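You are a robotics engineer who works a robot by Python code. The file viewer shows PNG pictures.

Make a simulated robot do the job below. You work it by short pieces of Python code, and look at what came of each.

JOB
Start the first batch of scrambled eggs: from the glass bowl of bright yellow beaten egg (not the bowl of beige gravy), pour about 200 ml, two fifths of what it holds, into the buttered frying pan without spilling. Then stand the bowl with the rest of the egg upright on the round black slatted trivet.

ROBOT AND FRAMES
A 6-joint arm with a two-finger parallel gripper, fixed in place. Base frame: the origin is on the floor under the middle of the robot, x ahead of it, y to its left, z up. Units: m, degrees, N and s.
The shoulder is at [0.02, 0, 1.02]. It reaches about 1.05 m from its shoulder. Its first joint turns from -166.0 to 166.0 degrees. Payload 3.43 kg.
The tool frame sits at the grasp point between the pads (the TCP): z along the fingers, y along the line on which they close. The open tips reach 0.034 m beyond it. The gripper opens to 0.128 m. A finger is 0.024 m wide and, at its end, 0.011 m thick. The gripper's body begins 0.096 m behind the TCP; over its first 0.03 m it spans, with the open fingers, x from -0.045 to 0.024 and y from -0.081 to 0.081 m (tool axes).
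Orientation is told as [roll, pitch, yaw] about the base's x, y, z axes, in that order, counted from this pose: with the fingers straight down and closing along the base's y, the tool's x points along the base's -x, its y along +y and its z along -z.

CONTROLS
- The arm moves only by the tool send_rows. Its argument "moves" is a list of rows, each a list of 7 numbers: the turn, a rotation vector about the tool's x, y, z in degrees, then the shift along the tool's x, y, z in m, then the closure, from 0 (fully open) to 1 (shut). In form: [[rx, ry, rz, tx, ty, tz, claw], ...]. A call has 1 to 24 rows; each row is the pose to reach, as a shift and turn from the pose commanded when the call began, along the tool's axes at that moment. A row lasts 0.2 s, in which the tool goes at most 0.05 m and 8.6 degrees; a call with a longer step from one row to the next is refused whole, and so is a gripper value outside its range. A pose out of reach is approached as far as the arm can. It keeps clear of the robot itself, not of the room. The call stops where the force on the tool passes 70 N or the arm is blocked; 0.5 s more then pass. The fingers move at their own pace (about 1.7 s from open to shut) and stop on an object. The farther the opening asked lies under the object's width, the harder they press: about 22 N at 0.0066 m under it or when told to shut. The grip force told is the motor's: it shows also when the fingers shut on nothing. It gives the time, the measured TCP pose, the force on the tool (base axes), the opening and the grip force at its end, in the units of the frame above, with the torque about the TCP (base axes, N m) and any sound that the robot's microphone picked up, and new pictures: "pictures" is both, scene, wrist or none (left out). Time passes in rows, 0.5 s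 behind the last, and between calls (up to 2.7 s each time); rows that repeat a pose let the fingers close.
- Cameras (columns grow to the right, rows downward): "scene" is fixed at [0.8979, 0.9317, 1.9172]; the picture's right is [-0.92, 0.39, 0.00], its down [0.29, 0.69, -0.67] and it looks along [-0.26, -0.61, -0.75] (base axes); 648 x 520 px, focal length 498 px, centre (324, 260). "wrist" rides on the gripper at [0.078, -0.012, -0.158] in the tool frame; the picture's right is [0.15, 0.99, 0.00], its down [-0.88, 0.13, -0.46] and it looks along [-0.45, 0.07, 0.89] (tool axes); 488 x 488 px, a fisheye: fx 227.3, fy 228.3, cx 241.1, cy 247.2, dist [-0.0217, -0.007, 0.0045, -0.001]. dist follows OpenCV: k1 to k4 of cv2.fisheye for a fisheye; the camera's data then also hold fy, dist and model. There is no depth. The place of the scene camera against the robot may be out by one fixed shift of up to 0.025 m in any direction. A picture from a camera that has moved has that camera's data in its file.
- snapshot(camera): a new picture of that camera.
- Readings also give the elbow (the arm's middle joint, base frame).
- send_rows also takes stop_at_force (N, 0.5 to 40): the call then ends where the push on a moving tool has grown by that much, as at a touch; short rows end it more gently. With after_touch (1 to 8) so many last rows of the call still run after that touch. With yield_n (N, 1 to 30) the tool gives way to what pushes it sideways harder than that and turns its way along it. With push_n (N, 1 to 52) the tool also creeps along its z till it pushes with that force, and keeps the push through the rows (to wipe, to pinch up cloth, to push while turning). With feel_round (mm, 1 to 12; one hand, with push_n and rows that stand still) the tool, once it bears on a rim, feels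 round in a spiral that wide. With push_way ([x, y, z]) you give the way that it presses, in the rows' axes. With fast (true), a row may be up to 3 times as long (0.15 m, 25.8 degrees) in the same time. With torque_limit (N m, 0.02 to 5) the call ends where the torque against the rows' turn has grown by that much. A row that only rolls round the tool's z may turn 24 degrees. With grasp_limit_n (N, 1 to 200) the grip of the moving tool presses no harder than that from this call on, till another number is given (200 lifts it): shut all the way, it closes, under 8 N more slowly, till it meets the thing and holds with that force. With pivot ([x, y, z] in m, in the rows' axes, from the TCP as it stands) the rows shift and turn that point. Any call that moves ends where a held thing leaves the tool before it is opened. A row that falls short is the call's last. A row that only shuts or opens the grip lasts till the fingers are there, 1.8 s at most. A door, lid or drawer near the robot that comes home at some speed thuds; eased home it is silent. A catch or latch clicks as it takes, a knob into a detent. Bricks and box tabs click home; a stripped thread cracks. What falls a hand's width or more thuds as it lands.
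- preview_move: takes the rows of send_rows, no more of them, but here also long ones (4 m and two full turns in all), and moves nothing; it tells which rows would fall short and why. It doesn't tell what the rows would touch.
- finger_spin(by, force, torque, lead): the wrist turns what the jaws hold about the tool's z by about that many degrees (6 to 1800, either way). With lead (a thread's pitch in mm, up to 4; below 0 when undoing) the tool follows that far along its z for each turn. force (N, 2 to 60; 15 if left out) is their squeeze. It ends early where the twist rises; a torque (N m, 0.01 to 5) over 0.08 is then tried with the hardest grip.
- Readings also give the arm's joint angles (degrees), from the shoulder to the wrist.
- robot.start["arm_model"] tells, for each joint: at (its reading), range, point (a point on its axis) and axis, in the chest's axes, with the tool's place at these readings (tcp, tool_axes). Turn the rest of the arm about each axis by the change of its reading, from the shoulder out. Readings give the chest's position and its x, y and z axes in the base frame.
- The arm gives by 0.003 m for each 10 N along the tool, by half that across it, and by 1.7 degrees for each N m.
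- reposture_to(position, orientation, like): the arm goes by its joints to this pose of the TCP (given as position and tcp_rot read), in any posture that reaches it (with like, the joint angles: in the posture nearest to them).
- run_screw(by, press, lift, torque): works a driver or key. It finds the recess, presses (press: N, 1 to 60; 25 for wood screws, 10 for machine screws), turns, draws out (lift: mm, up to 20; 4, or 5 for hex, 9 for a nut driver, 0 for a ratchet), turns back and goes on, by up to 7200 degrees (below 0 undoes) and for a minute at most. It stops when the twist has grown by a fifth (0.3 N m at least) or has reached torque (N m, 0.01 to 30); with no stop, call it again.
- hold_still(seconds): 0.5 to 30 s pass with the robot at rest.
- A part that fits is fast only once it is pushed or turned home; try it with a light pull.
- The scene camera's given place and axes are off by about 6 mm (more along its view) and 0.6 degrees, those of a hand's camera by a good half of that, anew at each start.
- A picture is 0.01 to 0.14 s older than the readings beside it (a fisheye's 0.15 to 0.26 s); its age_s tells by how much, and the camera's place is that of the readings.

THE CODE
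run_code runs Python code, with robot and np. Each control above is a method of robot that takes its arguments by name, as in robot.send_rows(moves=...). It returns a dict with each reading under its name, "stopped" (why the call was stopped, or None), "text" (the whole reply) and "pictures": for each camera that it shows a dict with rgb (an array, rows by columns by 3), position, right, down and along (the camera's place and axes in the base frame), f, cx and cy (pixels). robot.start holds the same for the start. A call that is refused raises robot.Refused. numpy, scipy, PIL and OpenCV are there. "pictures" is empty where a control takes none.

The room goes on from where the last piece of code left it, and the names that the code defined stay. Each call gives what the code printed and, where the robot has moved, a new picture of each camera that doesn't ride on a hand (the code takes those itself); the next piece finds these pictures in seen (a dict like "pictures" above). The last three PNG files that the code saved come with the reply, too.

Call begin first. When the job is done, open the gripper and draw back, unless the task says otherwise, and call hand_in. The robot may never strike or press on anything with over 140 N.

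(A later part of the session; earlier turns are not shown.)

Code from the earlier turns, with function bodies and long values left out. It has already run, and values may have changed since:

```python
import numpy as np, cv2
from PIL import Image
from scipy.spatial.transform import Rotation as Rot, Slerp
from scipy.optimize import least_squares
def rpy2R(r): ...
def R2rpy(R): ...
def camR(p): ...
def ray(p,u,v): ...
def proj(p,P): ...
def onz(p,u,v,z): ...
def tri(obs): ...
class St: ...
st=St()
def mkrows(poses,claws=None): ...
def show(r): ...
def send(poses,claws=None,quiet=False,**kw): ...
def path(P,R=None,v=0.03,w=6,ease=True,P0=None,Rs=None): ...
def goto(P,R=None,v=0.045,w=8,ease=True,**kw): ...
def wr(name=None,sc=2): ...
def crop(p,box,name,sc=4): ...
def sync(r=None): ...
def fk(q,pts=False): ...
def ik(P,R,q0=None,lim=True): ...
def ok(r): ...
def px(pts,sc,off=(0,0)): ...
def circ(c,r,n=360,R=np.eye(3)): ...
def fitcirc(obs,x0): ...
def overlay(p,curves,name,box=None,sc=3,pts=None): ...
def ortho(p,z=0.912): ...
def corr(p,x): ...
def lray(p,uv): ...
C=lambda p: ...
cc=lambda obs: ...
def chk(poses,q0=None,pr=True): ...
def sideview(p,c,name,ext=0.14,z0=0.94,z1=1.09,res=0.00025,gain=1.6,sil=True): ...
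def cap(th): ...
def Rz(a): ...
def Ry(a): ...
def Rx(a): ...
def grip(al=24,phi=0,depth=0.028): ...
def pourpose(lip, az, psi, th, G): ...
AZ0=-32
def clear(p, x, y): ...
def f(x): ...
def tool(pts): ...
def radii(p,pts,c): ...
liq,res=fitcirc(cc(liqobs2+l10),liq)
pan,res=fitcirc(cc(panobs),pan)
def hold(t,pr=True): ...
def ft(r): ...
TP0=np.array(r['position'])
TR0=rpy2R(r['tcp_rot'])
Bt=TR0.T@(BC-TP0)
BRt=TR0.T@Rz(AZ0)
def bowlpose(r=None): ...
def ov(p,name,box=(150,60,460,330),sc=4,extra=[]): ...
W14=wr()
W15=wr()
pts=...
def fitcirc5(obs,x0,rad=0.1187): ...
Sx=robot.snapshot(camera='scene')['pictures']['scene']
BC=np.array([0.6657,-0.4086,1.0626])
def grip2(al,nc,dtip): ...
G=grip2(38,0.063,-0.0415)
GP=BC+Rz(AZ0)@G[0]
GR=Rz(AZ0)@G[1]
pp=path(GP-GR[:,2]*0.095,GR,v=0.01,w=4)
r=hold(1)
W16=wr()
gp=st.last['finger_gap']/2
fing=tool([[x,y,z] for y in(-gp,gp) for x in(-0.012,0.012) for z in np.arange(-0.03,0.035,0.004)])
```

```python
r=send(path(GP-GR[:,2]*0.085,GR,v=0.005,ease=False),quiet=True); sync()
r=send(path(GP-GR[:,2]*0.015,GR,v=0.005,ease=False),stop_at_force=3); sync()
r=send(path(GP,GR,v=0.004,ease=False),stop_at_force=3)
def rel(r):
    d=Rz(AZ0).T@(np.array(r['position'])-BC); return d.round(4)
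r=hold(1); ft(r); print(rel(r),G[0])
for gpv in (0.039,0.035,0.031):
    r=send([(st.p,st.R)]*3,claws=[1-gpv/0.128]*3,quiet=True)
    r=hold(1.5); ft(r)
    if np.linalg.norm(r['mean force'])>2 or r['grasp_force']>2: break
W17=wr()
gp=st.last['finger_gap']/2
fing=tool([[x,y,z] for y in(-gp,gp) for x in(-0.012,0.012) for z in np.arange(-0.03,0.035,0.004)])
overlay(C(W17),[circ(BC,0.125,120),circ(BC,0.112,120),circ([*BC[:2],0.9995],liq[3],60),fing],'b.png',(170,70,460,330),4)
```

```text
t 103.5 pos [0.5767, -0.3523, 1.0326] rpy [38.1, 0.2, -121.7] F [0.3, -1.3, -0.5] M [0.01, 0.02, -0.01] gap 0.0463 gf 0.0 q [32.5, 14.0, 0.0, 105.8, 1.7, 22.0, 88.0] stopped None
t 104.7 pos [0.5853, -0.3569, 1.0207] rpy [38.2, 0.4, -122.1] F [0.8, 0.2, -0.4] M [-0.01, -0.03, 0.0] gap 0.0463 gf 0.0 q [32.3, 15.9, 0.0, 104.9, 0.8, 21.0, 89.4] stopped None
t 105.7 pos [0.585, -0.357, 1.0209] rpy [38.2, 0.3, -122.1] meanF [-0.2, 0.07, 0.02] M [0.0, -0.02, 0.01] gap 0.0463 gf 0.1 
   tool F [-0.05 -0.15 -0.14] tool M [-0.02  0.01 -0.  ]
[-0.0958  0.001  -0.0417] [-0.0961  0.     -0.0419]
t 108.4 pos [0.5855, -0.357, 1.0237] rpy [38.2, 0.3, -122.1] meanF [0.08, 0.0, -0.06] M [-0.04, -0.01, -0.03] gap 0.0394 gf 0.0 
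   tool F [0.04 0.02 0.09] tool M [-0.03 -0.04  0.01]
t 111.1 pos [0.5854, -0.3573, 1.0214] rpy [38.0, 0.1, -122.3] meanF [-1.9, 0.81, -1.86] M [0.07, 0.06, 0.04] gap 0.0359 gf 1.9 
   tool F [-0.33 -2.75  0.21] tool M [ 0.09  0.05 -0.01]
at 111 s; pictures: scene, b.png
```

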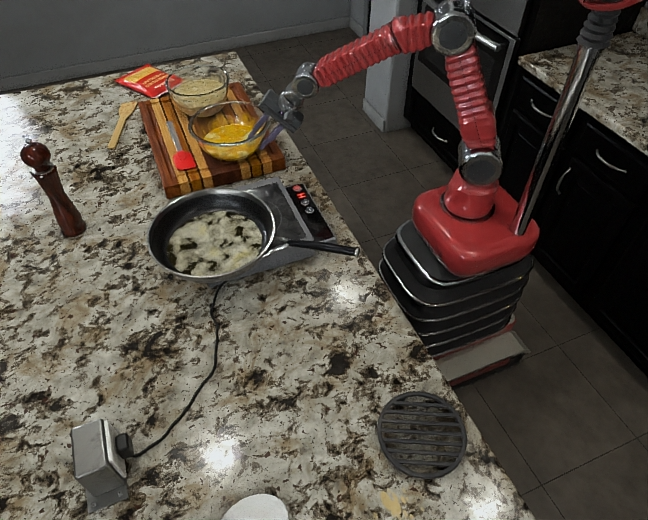

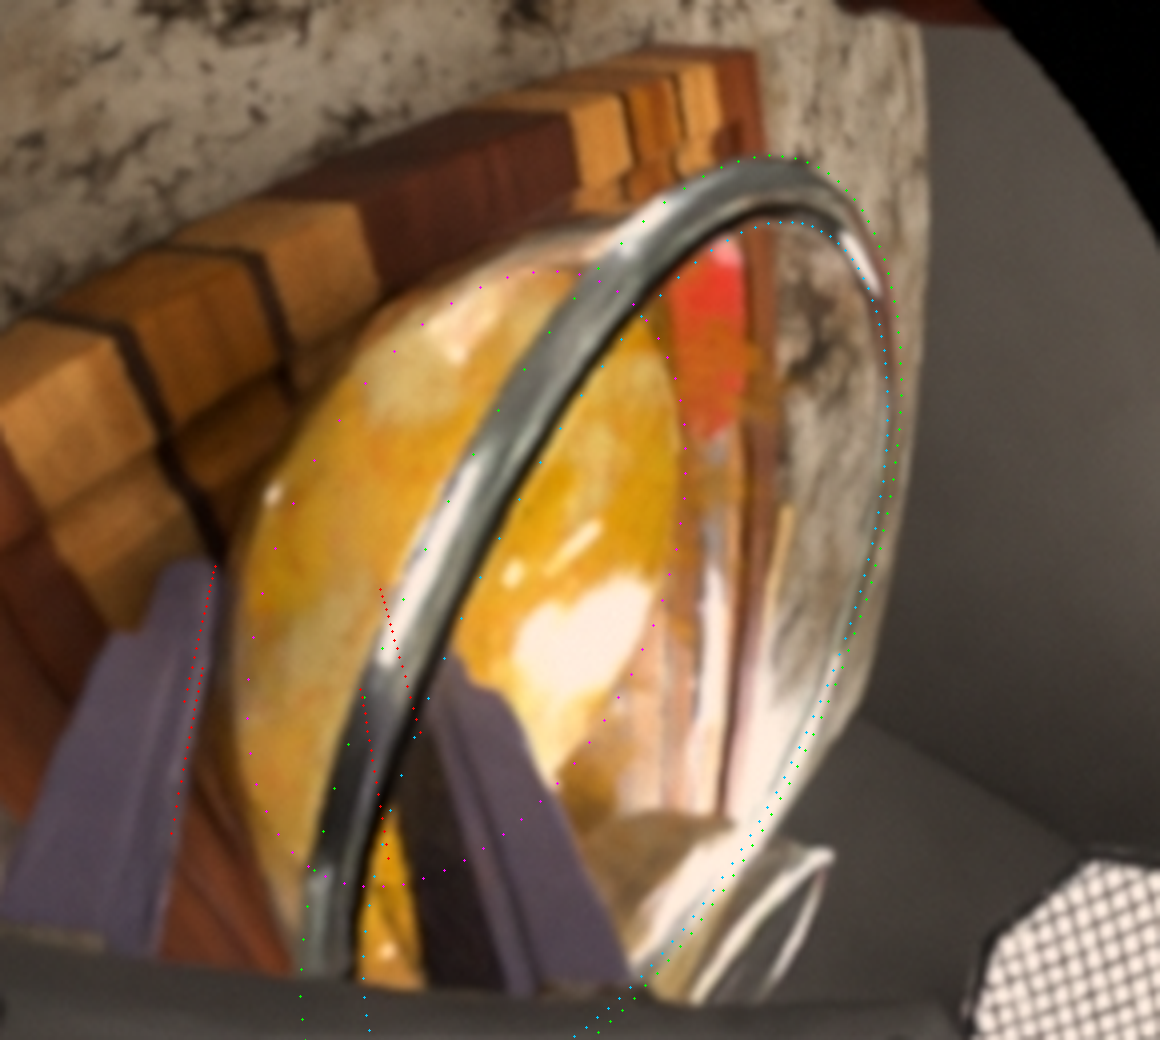

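```python
P=st.p-st.R[:,1]*0.0015
r=send([(P,st.R)]*2,quiet=True); ft(hold(1))
for gpv in (0.0315,0.028):
    r=send([(st.p,st.R)]*3,claws=[1-gpv/0.128]*3,quiet=True)
    r=hold(1.5); ft(r); print(rel(r))
```

```text
t 112.6 pos [0.5842, -0.3551, 1.0209] rpy [38.1, 0.3, -122.3] meanF [-0.11, 0.15, -0.04] M [0.01, 0.04, -0.01] gap 0.035 gf 0.1 
   tool F [ 0.07 -0.16 -0.08] tool M [ 0.04 -0.02  0.  ]
t 115.6 pos [0.5832, -0.3562, 1.0205] rpy [38.1, 0.0, -121.9] meanF [-0.88, -0.02, -0.44] M [-0.05, 0.06, 0.0] gap 0.0319 gf 0.3 
   tool F [-0.48 -0.85 -0.11] tool M [ 0.02 -0.06 -0.05]
[-0.0977  0.0007 -0.0421]
t 118.0 pos [0.583, -0.3564, 1.0201] rpy [37.4, 0.3, -122.2] meanF [0.48, -1.6, 0.74] M [0.31, 0.45, -0.1] gap 0.0305 gf 7.7 
   tool F [-1.09  1.45  0.17] tool M [ 0.55 -0.04  0.1 ]
[-0.0978  0.0004 -0.0425]
at 118 s; pictures: scene
```

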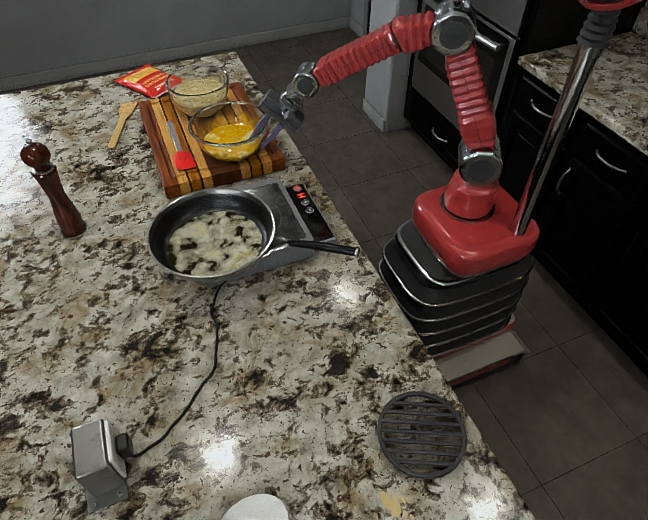

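```python
TAN=Rz(AZ0)@np.array([0,1.,0])
def rotw(axis,deg): return Rot.from_rotvec(np.array(axis)*deg,degrees=True).as_matrix()
r=send(path(st.p+[0,0,0.003],rotw(TAN,-0.8)@st.R,v=0.0011,ease=False),claws=[1-0.0245/0.128]*3,quiet=True); r=hold(1); ft(r); print(rel(r))
r=send(path(st.p+[0,0,0.003],rotw(TAN,-0.8)@st.R,v=0.0011,ease=False),claws=[1.0]*3,quiet=True); r=hold(1); ft(r); print(rel(r))
r=send(path(st.p+[0,0,0.003],rotw(TAN,-0.5)@st.R,v=0.0011,ease=False),quiet=True); print(r['text']); r=hold(3); ft(r); print(rel(r))
W18=wr()
overlay(C(W18),[circ(BC,0.125,120),circ(BC,0.112,120)],'b.png',(170,70,460,330),4)
```

```text
t 120.1 pos [0.5832, -0.3552, 1.0195] rpy [37.1, 0.0, -122.1] meanF [-2.12, 1.13, -6.3] M [0.61, 0.9, 0.04] gap 0.0288 gf 13.1 
   tool F [-0.17 -5.71  3.58] tool M [ 1.09  0.05 -0.01]
[-0.0983  0.0016 -0.0431]
t 122.2 pos [0.5847, -0.3567, 1.0232] rpy [37.5, -0.1, -122.1] meanF [-0.28, 0.12, -13.65] M [0.69, 1.12, 0.02] gap 0.0263 gf 20.2 
   tool F [-0.02 -8.55 10.65] tool M [ 1.32  0.01 -0.02]
[-0.0962  0.0011 -0.0394]
time: 124.0
position: [0.5819, -0.3558, 1.0278]
tcp_rot: [39.9, 0.0, -122.1]
contact_force: [-0.1, 0.2, -14.9]
moment: [0.68, 1.1, -0.01]
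finger_gap: 0.0256
grasp_force: 18.4
joint angles: [32.4, 14.6, 0.0, 106.4, 0.8, 19.1, 89.0]
elbow: [0.1378, -0.0722, 1.3939]
joints allow a turn about the tool's z of: [80.0, -260.0]
chest position: [0.0002, 0.0003, 1.0187]
chest axes: [[1.0, 0.0, -0.0006], [0.0, 1.0, 0.0001], [0.0006, -0.0001, 1.0]]
t 127.0 pos [0.5817, -0.3557, 1.0273] rpy [40.2, 0.0, -122.2] meanF [-0.01, 0.05, -13.6] M [0.63, 1.11, 0.03] gap 0.0256 gf 18.2 
   tool F [ 0.04 -8.81 10.36] tool M [ 1.27 -0.03 -0.06]
[-0.0993  0.0003 -0.0353]
at 127 s; pictures: scene, b.png
```

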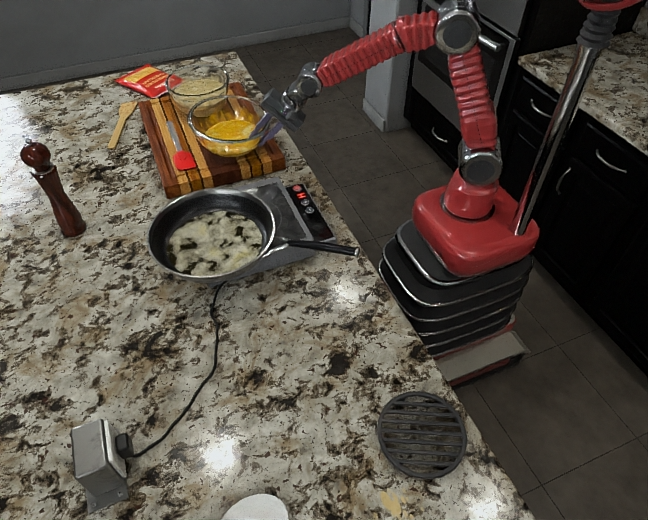

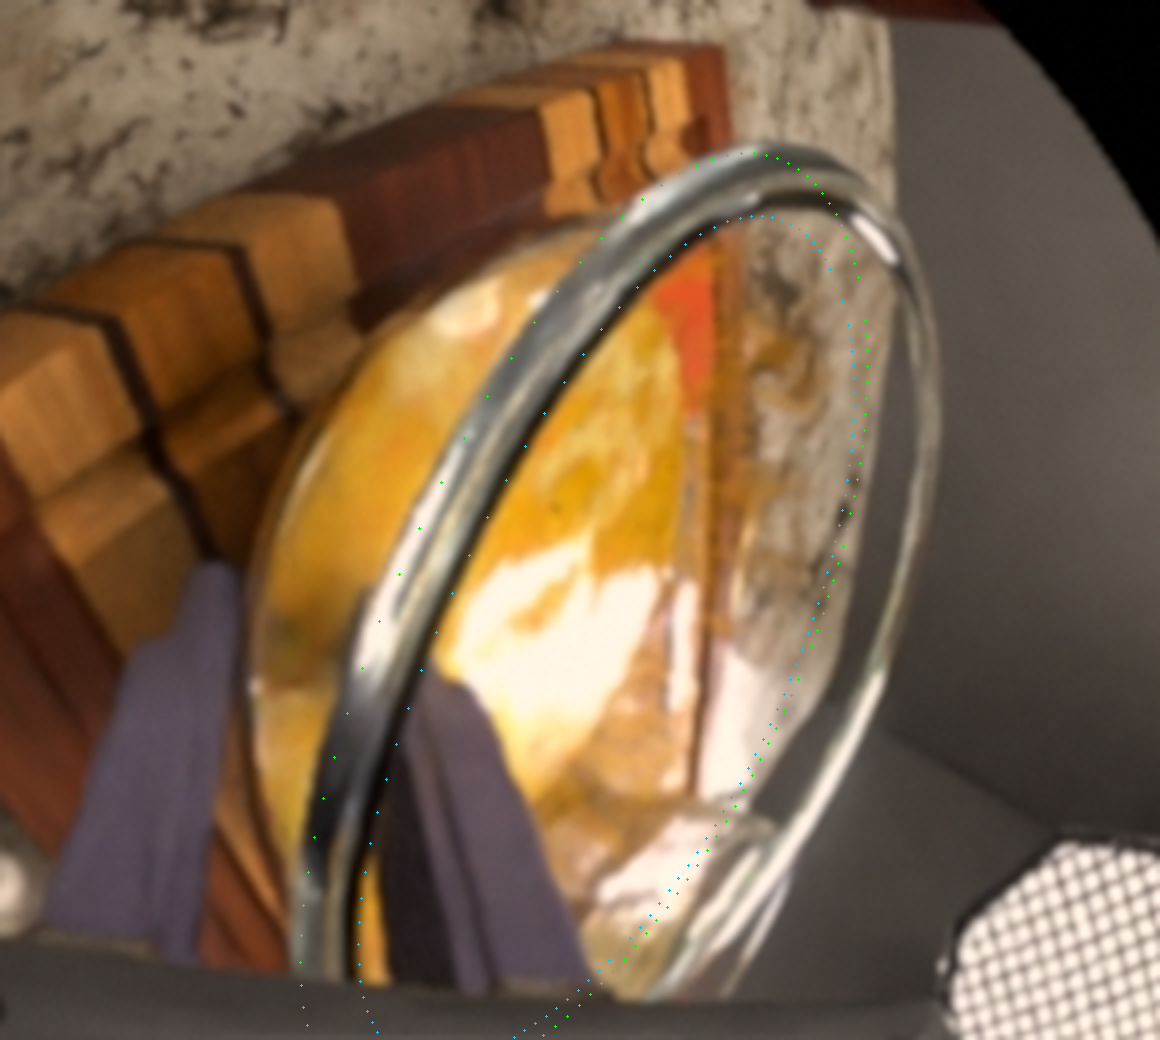

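```python
pts18=px([(322,950),(335,810),(385,660),(445,510),(520,385),(600,285),(690,210),(780,175),(860,205),(915,290),(930,420),(910,560),(875,690),(800,850),(720,975)],4,(170,70))
c_,tl,res=fitcirc5([(C(W18),pts18)],[*BC,0,0]); print(c_,tl,res,Rz(AZ0).T@np.r_[tl,0])
pts17=px([(335,950),(350,810),(400,660),(455,515),(530,385),(610,290),(690,220),(780,185),(850,225),(888,310),(895,440),(870,580),(830,700),(765,830),(680,945)],4,(170,70))
c7,tl7,res=fitcirc5([(C(W17),pts17)],[*BC,0,0]); print('ref',c7,tl7,res,Rz(AZ0).T@np.r_[tl7,0])
Sx=seen['scene']
overlay(C(Sx),[circ(c_,0.1187,60,Rot.from_rotvec([*tl,0],degrees=True).as_matrix())],'a.png',(160,60,320,200),7)
print('cmd',st.p,R2rpy(st.R))
```

```text
[ 0.6574 -0.4022  1.0821] [-5.4558 -4.1599] [-1.3  0.8 -0.   1.3  0.5 -0.5 -1.3 -0.1  0.5  1.3  0.  -1.6 -1.  -0.4
  1.8] [-2.4224 -6.4189  0.    ]
ref [ 0.6697 -0.4101  1.0608] [-1.1098 -1.1169] [-0.5  0.3 -0.6  1.2  0.9 -0.9 -1.2  0.6  0.4  0.2 -0.4 -0.7 -0.3  0.4
  0.5] [-0.3493 -1.5353  0.    ]
cmd [ 0.5832 -0.357   1.0288] [  40.1    0.  -122. ]
at 127 s; pictures: a.png
```

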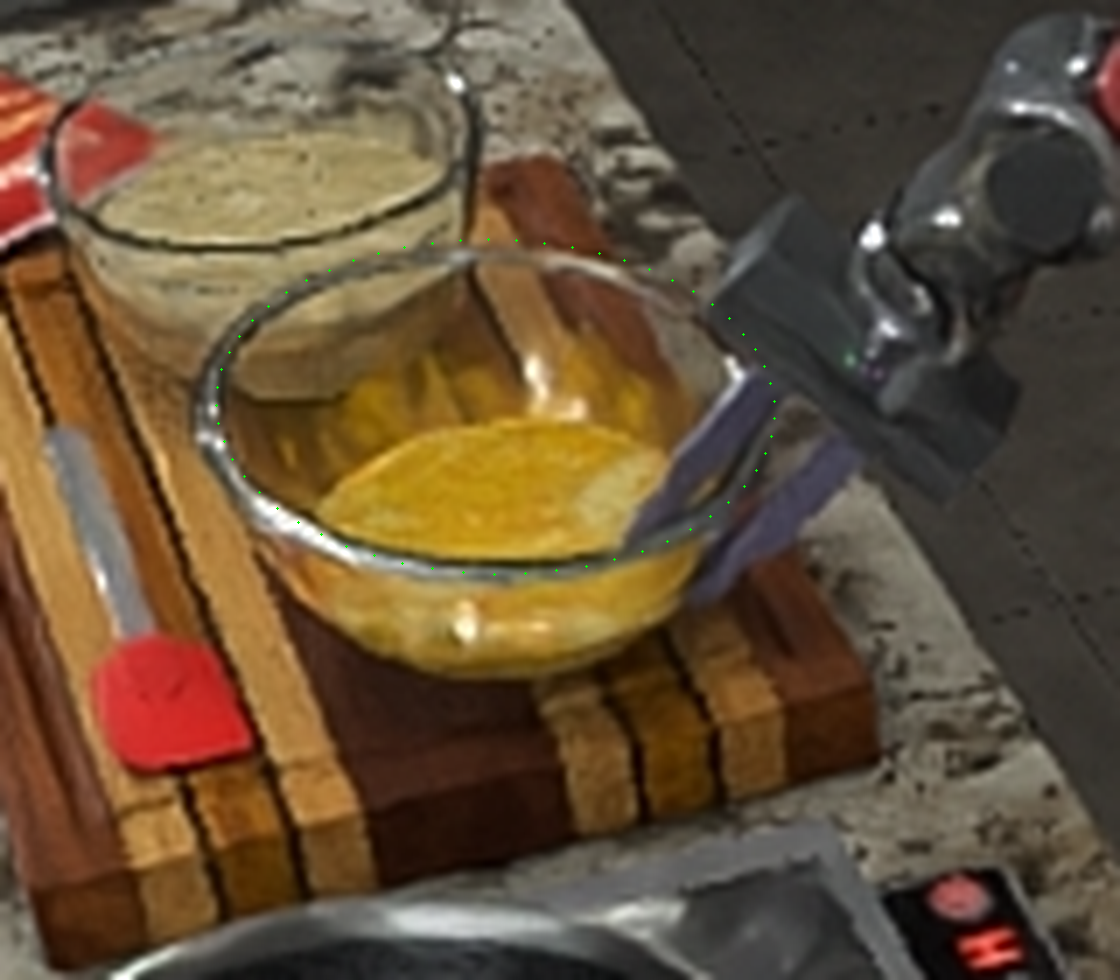

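```python
def about(c,Rw,dp=(0,0,0),w=1.5,v=0.01,ease=True):
    rv=Rot.from_matrix(Rw).as_rotvec(); dp=np.array(dp,float); c=np.array(c,float)
    n=max(np.degrees(np.linalg.norm(rv))/w,np.linalg.norm(dp)/v); n=int(max(1,np.ceil(n*(1.571 if ease else 1)))); out=[]
    for i in range(1,n+1):
        a=i/n
        if ease: a=(1-np.cos(np.pi*a))/2
        Q=Rot.from_rotvec(rv*a).as_matrix(); out.append((c+dp*a+Q@(st.p-c),Q@st.R))
    return out
r=send(about([0.661,-0.405,1.02],rotw(TAN,8),w=1.2)); 
r=hold(2); Wa1=wr()
r=hold(20); ft(r); Wa2=wr()
d=np.abs(Wa1['rgb'].astype(int)-Wa2['rgb']).sum(2).clip(0,255).astype(np.uint8)
Image.fromarray(d[70:330,170:460]).resize((870,780)).save('a.png')
crop(Wa2,(170,70,460,330),'b.png')
```

```text
t 130.2 pos [0.5852, -0.3578, 1.0424] rpy [32.3, 0.2, -122.2] F [0.6, 0.0, -13.5] M [0.67, 1.16, -0.01] gap 0.0254 gf 18.5 q [32.4, 16.8, 0.0, 98.1, 0.5, 32.8, 89.5] stopped None
t 132.2 pos [0.5849, -0.3585, 1.0426] rpy [32.3, 0.2, -122.2] meanF [0.05, 0.0, -13.45] M [0.7, 1.12, 0.02] gap 0.0254 gf 17.8 
t 152.2 pos [0.5849, -0.3585, 1.0426] rpy [32.3, 0.2, -122.2] meanF [0.0, -0.01, -13.52] M [0.72, 1.15, 0.03] gap 0.0254 gf 18.2 
   tool F [-0.06 -7.22 11.43] tool M [ 1.36  0.01 -0.02]
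at 152 s; pictures: scene, a.png, b.png
```

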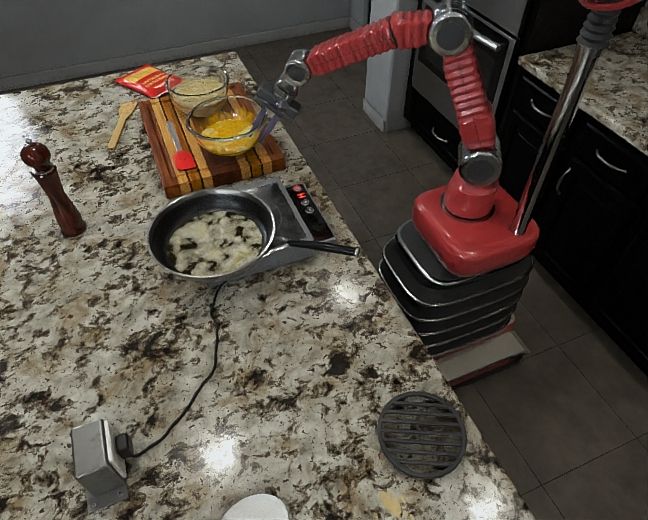

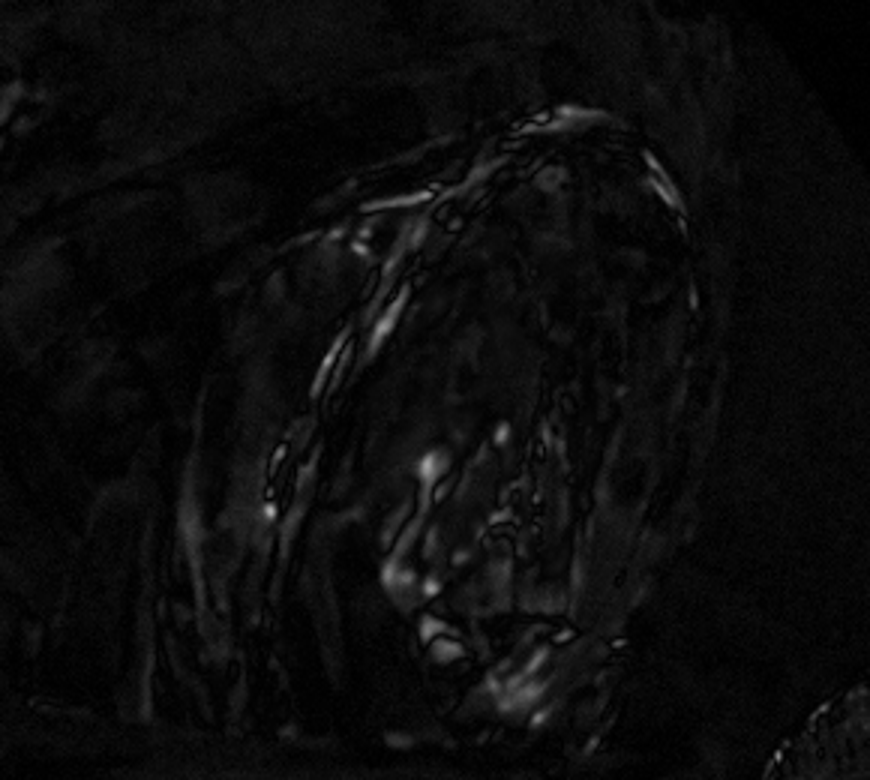

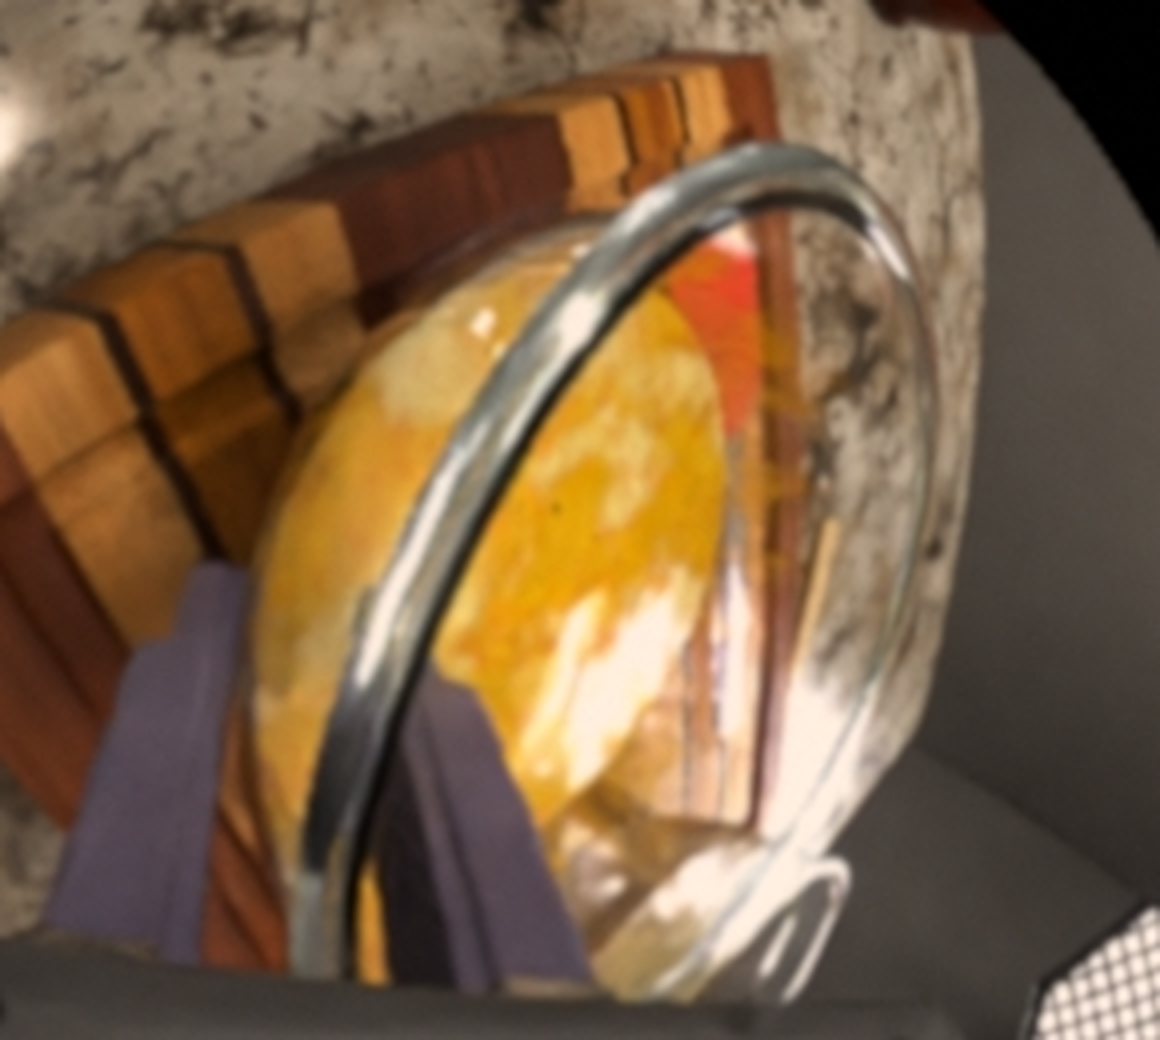

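```python
W_full=13.52
cb=np.array([0.668,-0.410,1.081])
for k in range(3):
    r=send(about(cb,rotw(TAN,7),dp=[0,0,0.005],w=1.2),quiet=True); cb=cb+[0,0,0.005]
    r=hold(1.5); ft(r)
W19=wr(); crop(W19,(170,70,460,330),'b.png')
```

```text
t 156.0 pos [0.5824, -0.3548, 1.0604] rpy [25.4, 0.2, -122.0] meanF [-0.07, 0.07, -13.37] M [0.71, 1.16, 0.02] gap 0.0254 gf 18.2 
   tool F [-0.02 -5.82 12.04] tool M [ 1.36 -0.   -0.02]
t 160.8 pos [0.5807, -0.353, 1.0769] rpy [18.6, 0.0, -122.1] meanF [-0.14, -0.11, -13.34] M [0.67, 1.15, -0.04] gap 0.0254 gf 18.1 
   tool F [-0.17 -4.31 12.62] tool M [ 1.33 -0.05  0.02]
t 164.6 pos [0.5798, -0.3531, 1.0946] rpy [11.3, 0.1, -122.0] meanF [0.19, -0.05, -13.36] M [0.7, 1.14, 0.01] gap 0.0253 gf 18.4 
   tool F [ 0.03 -2.43 13.14] tool M [ 1.34 -0.01 -0.01]
at 165 s; pictures: scene, b.png
```

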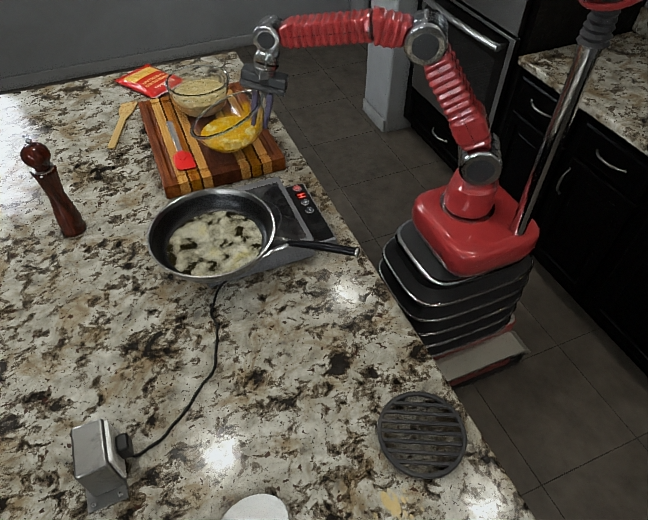

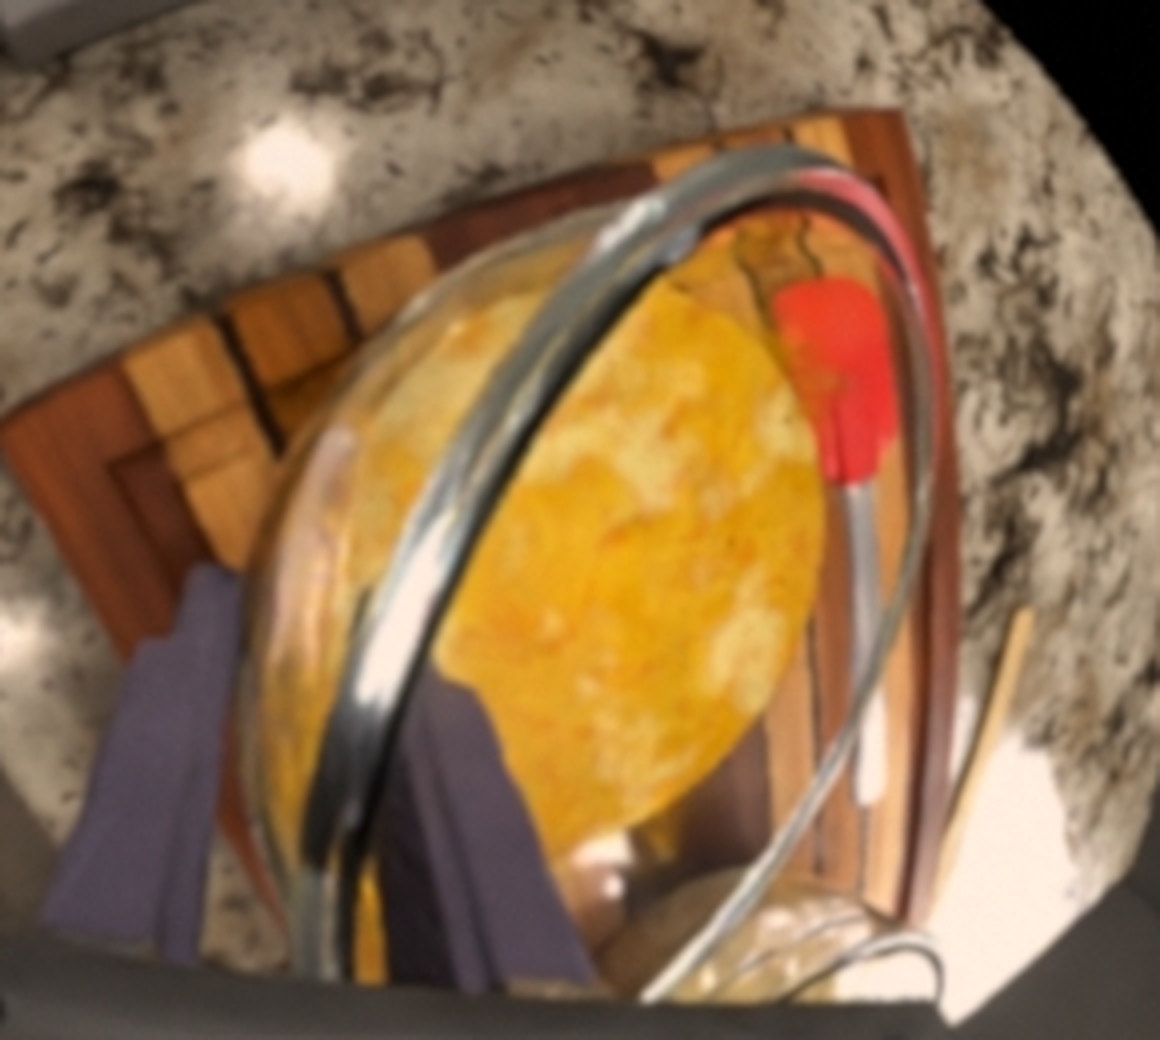

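```python
S19=seen['scene']; r19=st.last
TP=np.array(r19['position']); TRr=rpy2R(r19['tcp_rot'])
def inhand(al,rB=0.111):
    # bowl frame in the tool frame, from the contact of the inner rim with the inner finger
    a=np.radians(al); z=np.array([np.sin(a),0,-np.cos(a)]); x=np.array([0,1.,0]); y=np.cross(z,x)
    Rbt=np.c_[x,y,z].T
    return np.array([0,0.0127,-0.042])+Rbt@np.array([rB,0,0]),Rbt
Bt,BRt=inhand(34.3)
c,Rb=bowlpose(r19); print(c,np.degrees(np.arccos(Rb[2,2])))
overlay(C(S19),[circ(c,0.1187,60,Rb)],'a.png',(170,70,300,180),8)
ov(W19,'b.png',(170,70,460,330))
```

```text
[ 0.67   -0.4095  1.0949] 23.00020558598127
at 165 s; pictures: a.png, b.png
```

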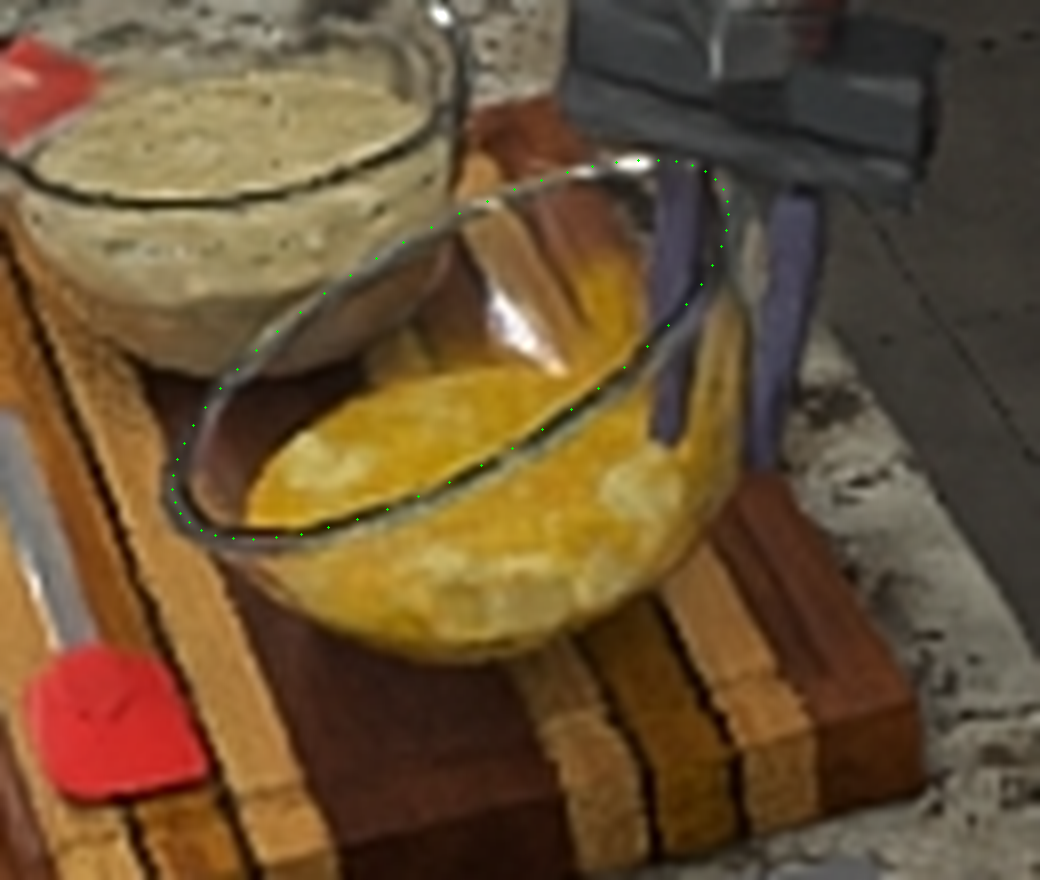

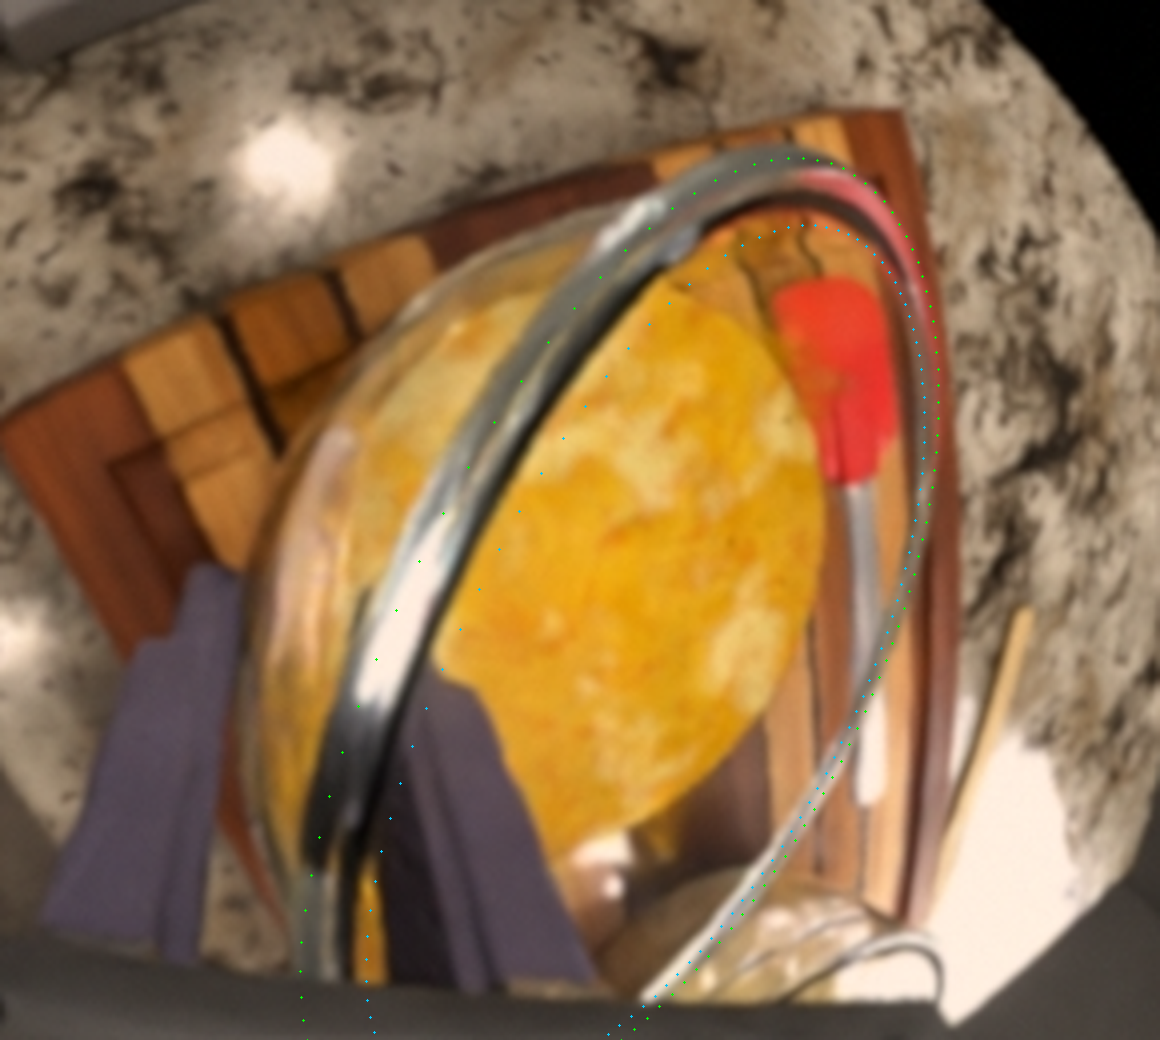

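```python
sp=px([(180,490),(225,390),(380,262),(490,205),(640,163),(712,220),(690,305),(560,430),(420,505),(260,542)],8,(170,70))
wp=px([(322,950),(337,810),(385,660),(445,510),(520,385),(600,285),(690,212),(780,178),(860,205),(913,290),(927,420),(910,560),(868,690),(775,860),(660,985)],4,(170,70))
def fitin(obs,r,Bt0,BRt0):
    TP=np.array(r['position']); TRr=rpy2R(r['tcp_rot'])
    def f(x):
        c=TP+TRr@(Bt0+x[:3]); Rb=TRr@BRt0@Rot.from_rotvec([x[3],x[4],0]).as_matrix(); out=[]
        for p,pts in obs:
            uv=proj(p,circ(c,0.1187,1500,Rb))
            for q in pts:
                d=np.linalg.norm(uv-q,axis=1); i=d.argmin()
                t=uv[(i+1)%1499]-uv[i-1]; t/=np.linalg.norm(t)+1e-9
                out.append(t[0]*(q-uv[i])[1]-t[1]*(q-uv[i])[0])
        return np.r_[out,x[:3]/0.004]
    o=least_squares(f,np.zeros(5),jac='3-point',x_scale=0.01); print(o.x[:3],np.degrees(o.x[3:]),o.fun.round(1))
    return Bt0+o.x[:3],BRt0@Rot.from_rotvec([*o.x[3:],0]).as_matrix()
Bt,BRt=fitin([(C(S19),sp),(C(W19),wp)],r19,Bt,BRt)
c,Rb=bowlpose(r19); print(c,np.degrees(np.arccos(Rb[2,2])),Rz(AZ0).T@Rb[:,2])
Gh=lambda:(-BRt.T@Bt,BRt.T)
G=Gh()
for psi in (0,5,10,15):
    out=[]
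    for az in (35,45,55,65,75):
      best=None
      for lx in np.arange(0.84,0.69,-0.01):
        P,R,c,Rb=pourpose([lx,-0.005,1.08],az,psi,46,G); q,e=ik(P,R,[0,30,0,40,-30,90,20])
        if e<1: best=(float(round(lx,2)),q.round(0)[[3,4,5]].tolist()); break
      out.append(best)
    print(psi,out)
```

```text
[ 0.0022 -0.0013  0.0023] [-0.1918 -0.8461] [-1.  -0.3 -0.   0.2  0.8 -2.4 -0.9 -0.2 -0.3 -0.7 -0.3 -0.  -0.6  1.
  0.7  0.2 -0.7 -0.2  0.1  0.4 -0.4 -0.   0.2  0.4 -0.9  0.5 -0.3  0.6]
[ 0.6705 -0.4072  1.0924] 22.153971904144246 [0.3771 0.0017 0.9262]
0 [(0.77, [36.0, -9.0, 115.0]), (0.76, [32.0, -11.0, 115.0]), (0.74, [32.0, -12.0, 113.0]), (0.73, [22.0, -13.0, 115.0]), (0.71, [18.0, -14.0, 115.0])]
5 [(0.79, [32.0, -11.0, 115.0]), (0.78, [29.0, -13.0, 114.0]), (0.77, [22.0, -14.0, 115.0]), (0.75, [22.0, -14.0, 112.0]), (0.73, [20.0, -14.0, 111.0])]
10 [(0.8, [34.0, -13.0, 113.0]), (0.8, [26.0, -15.0, 114.0]), (0.79, [20.0, -15.0, 113.0]), (0.77, [23.0, -15.0, 109.0]), (0.75, [23.0, -14.0, 107.0])]
15 [(0.82, [28.0, -16.0, 114.0]), (0.82, [21.0, -17.0, 114.0]), (0.81, [18.0, -17.0, 112.0]), (0.79, [24.0, -16.0, 106.0]), (0.77, [25.0, -14.0, 103.0])]
at 165 s; pictures: none, as the robot has not moved
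```

```python
oz=np.array([0.962,0.962,0.97,0.98,0.99,1.0,1.01,1.02,1.04,1.055,1.057,1.064])-1.0626
orr=np.array([0.0,0.058,0.074,0.086,0.094,0.100,0.104,0.107,0.112,0.115,0.125,0.125])
tt=np.linspace(0,len(oz)-1,50); 
SURF=np.vstack([circ([0,0,np.interp(t,range(len(oz)),oz)],np.interp(t,range(len(oz)),orr),60) for t in tt])
PR=circ(pan[:3],pan[3],150)
from scipy.spatial import cKDTree
PT_=cKDTree(PR)
def clearance(c,Rb):
    X=c+SURF@Rb.T; return PT_.query(X)[0].min()-0.003,X[X[:,2].argmin()]
rows=[]
for psi in (4,8):
 for az in (35,45,55):
  for lx in (0.76,0.77,0.78,0.79):
   for ly in (0.0,0.02,0.04):
    lip=np.array([lx,ly,1.075])
    P,R,c,Rb=pourpose(lip,az,psi,46,G); q,e=ik(P,R,[0,40,0,30,-10,110,40])
    if e>1 or q[5]>113.5 or q[3]<20: continue
    cl,low=clearance(c,Rb); u=Rz(az)[:,0]
    rows.append((psi,az,lx,ly,q[3],q[5],cl,np.hypot(*(low-pan[:3])[:2]),np.hypot(*(lip+0.02*u-pan[:3])[:2])))
rows.sort(key=lambda r:r[7])
for r_ in rows[:14]: print(np.round(r_,3))
```

```text
[  8.     45.      0.79    0.04   33.49  111.566   0.017   0.101   0.051]
[  8.     55.      0.78    0.04   30.519 110.226   0.015   0.103   0.059]
[  8.     35.      0.79    0.04   39.333 111.597   0.014   0.108   0.047]
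[  8.     45.      0.79    0.02   32.759 111.494   0.014   0.109   0.034]
[  8.     45.      0.78    0.04   39.019 109.268   0.013   0.111   0.056]
[  8.     55.      0.77    0.04   36.701 107.609   0.011   0.112   0.066]
[  8.     55.      0.78    0.02   29.26  110.373   0.013   0.113   0.045]
[  8.     35.      0.79    0.02   39.061 111.357   0.013   0.114   0.03 ]
[  8.     35.      0.78    0.04   43.88  109.78    0.01    0.118   0.052]
[  8.     45.      0.78    0.02   38.43  109.121   0.011   0.118   0.041]
[  8.     45.      0.79    0.     31.597 111.606   0.011   0.12    0.023]
[  8.     45.      0.77    0.04   43.607 107.433   0.009   0.121   0.062]
[  4.     35.      0.78    0.04   39.511 112.666   0.01    0.121   0.052]
[  8.     55.      0.77    0.02   35.751 107.6     0.009   0.121   0.053]
at 165 s; pictures: none, as the robot has not moved
```

```python
FW=Rz(AZ0)[:,0]
c,Rb=bowlpose()
r=send(about(c,rotw(FW,-8),w=1.0),quiet=True); r=hold(4); ft(r)
W20=wr(); ov(W20,'b.png',(170,70,460,330))
r=send(about(c,rotw(FW,8),w=1.0),quiet=True); r=hold(1); ft(r)
W21=wr(); ov(W21,'c.png',(170,70,460,330))
```

```text
t 171.6 pos [0.5791, -0.3514, 1.0965] rpy [11.3, -7.8, -121.9] meanF [0.03, 0.09, -13.48] M [0.6, 1.15, 0.03] gap 0.0253 gf 17.5 
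   tool F [ 1.92 -2.64 13.08] tool M [ 1.28 -0.06 -0.22]
t 175.3 pos [0.5791, -0.3511, 1.0967] rpy [11.3, -0.4, -121.9] meanF [-0.5, 0.26, -13.45] M [0.72, 1.14, 0.02] gap 0.0253 gf 17.9 
   tool F [ 0.05 -3.19 13.08] tool M [ 1.35  0.01 -0.03]
at 175 s; pictures: scene, b.png, c.png
```

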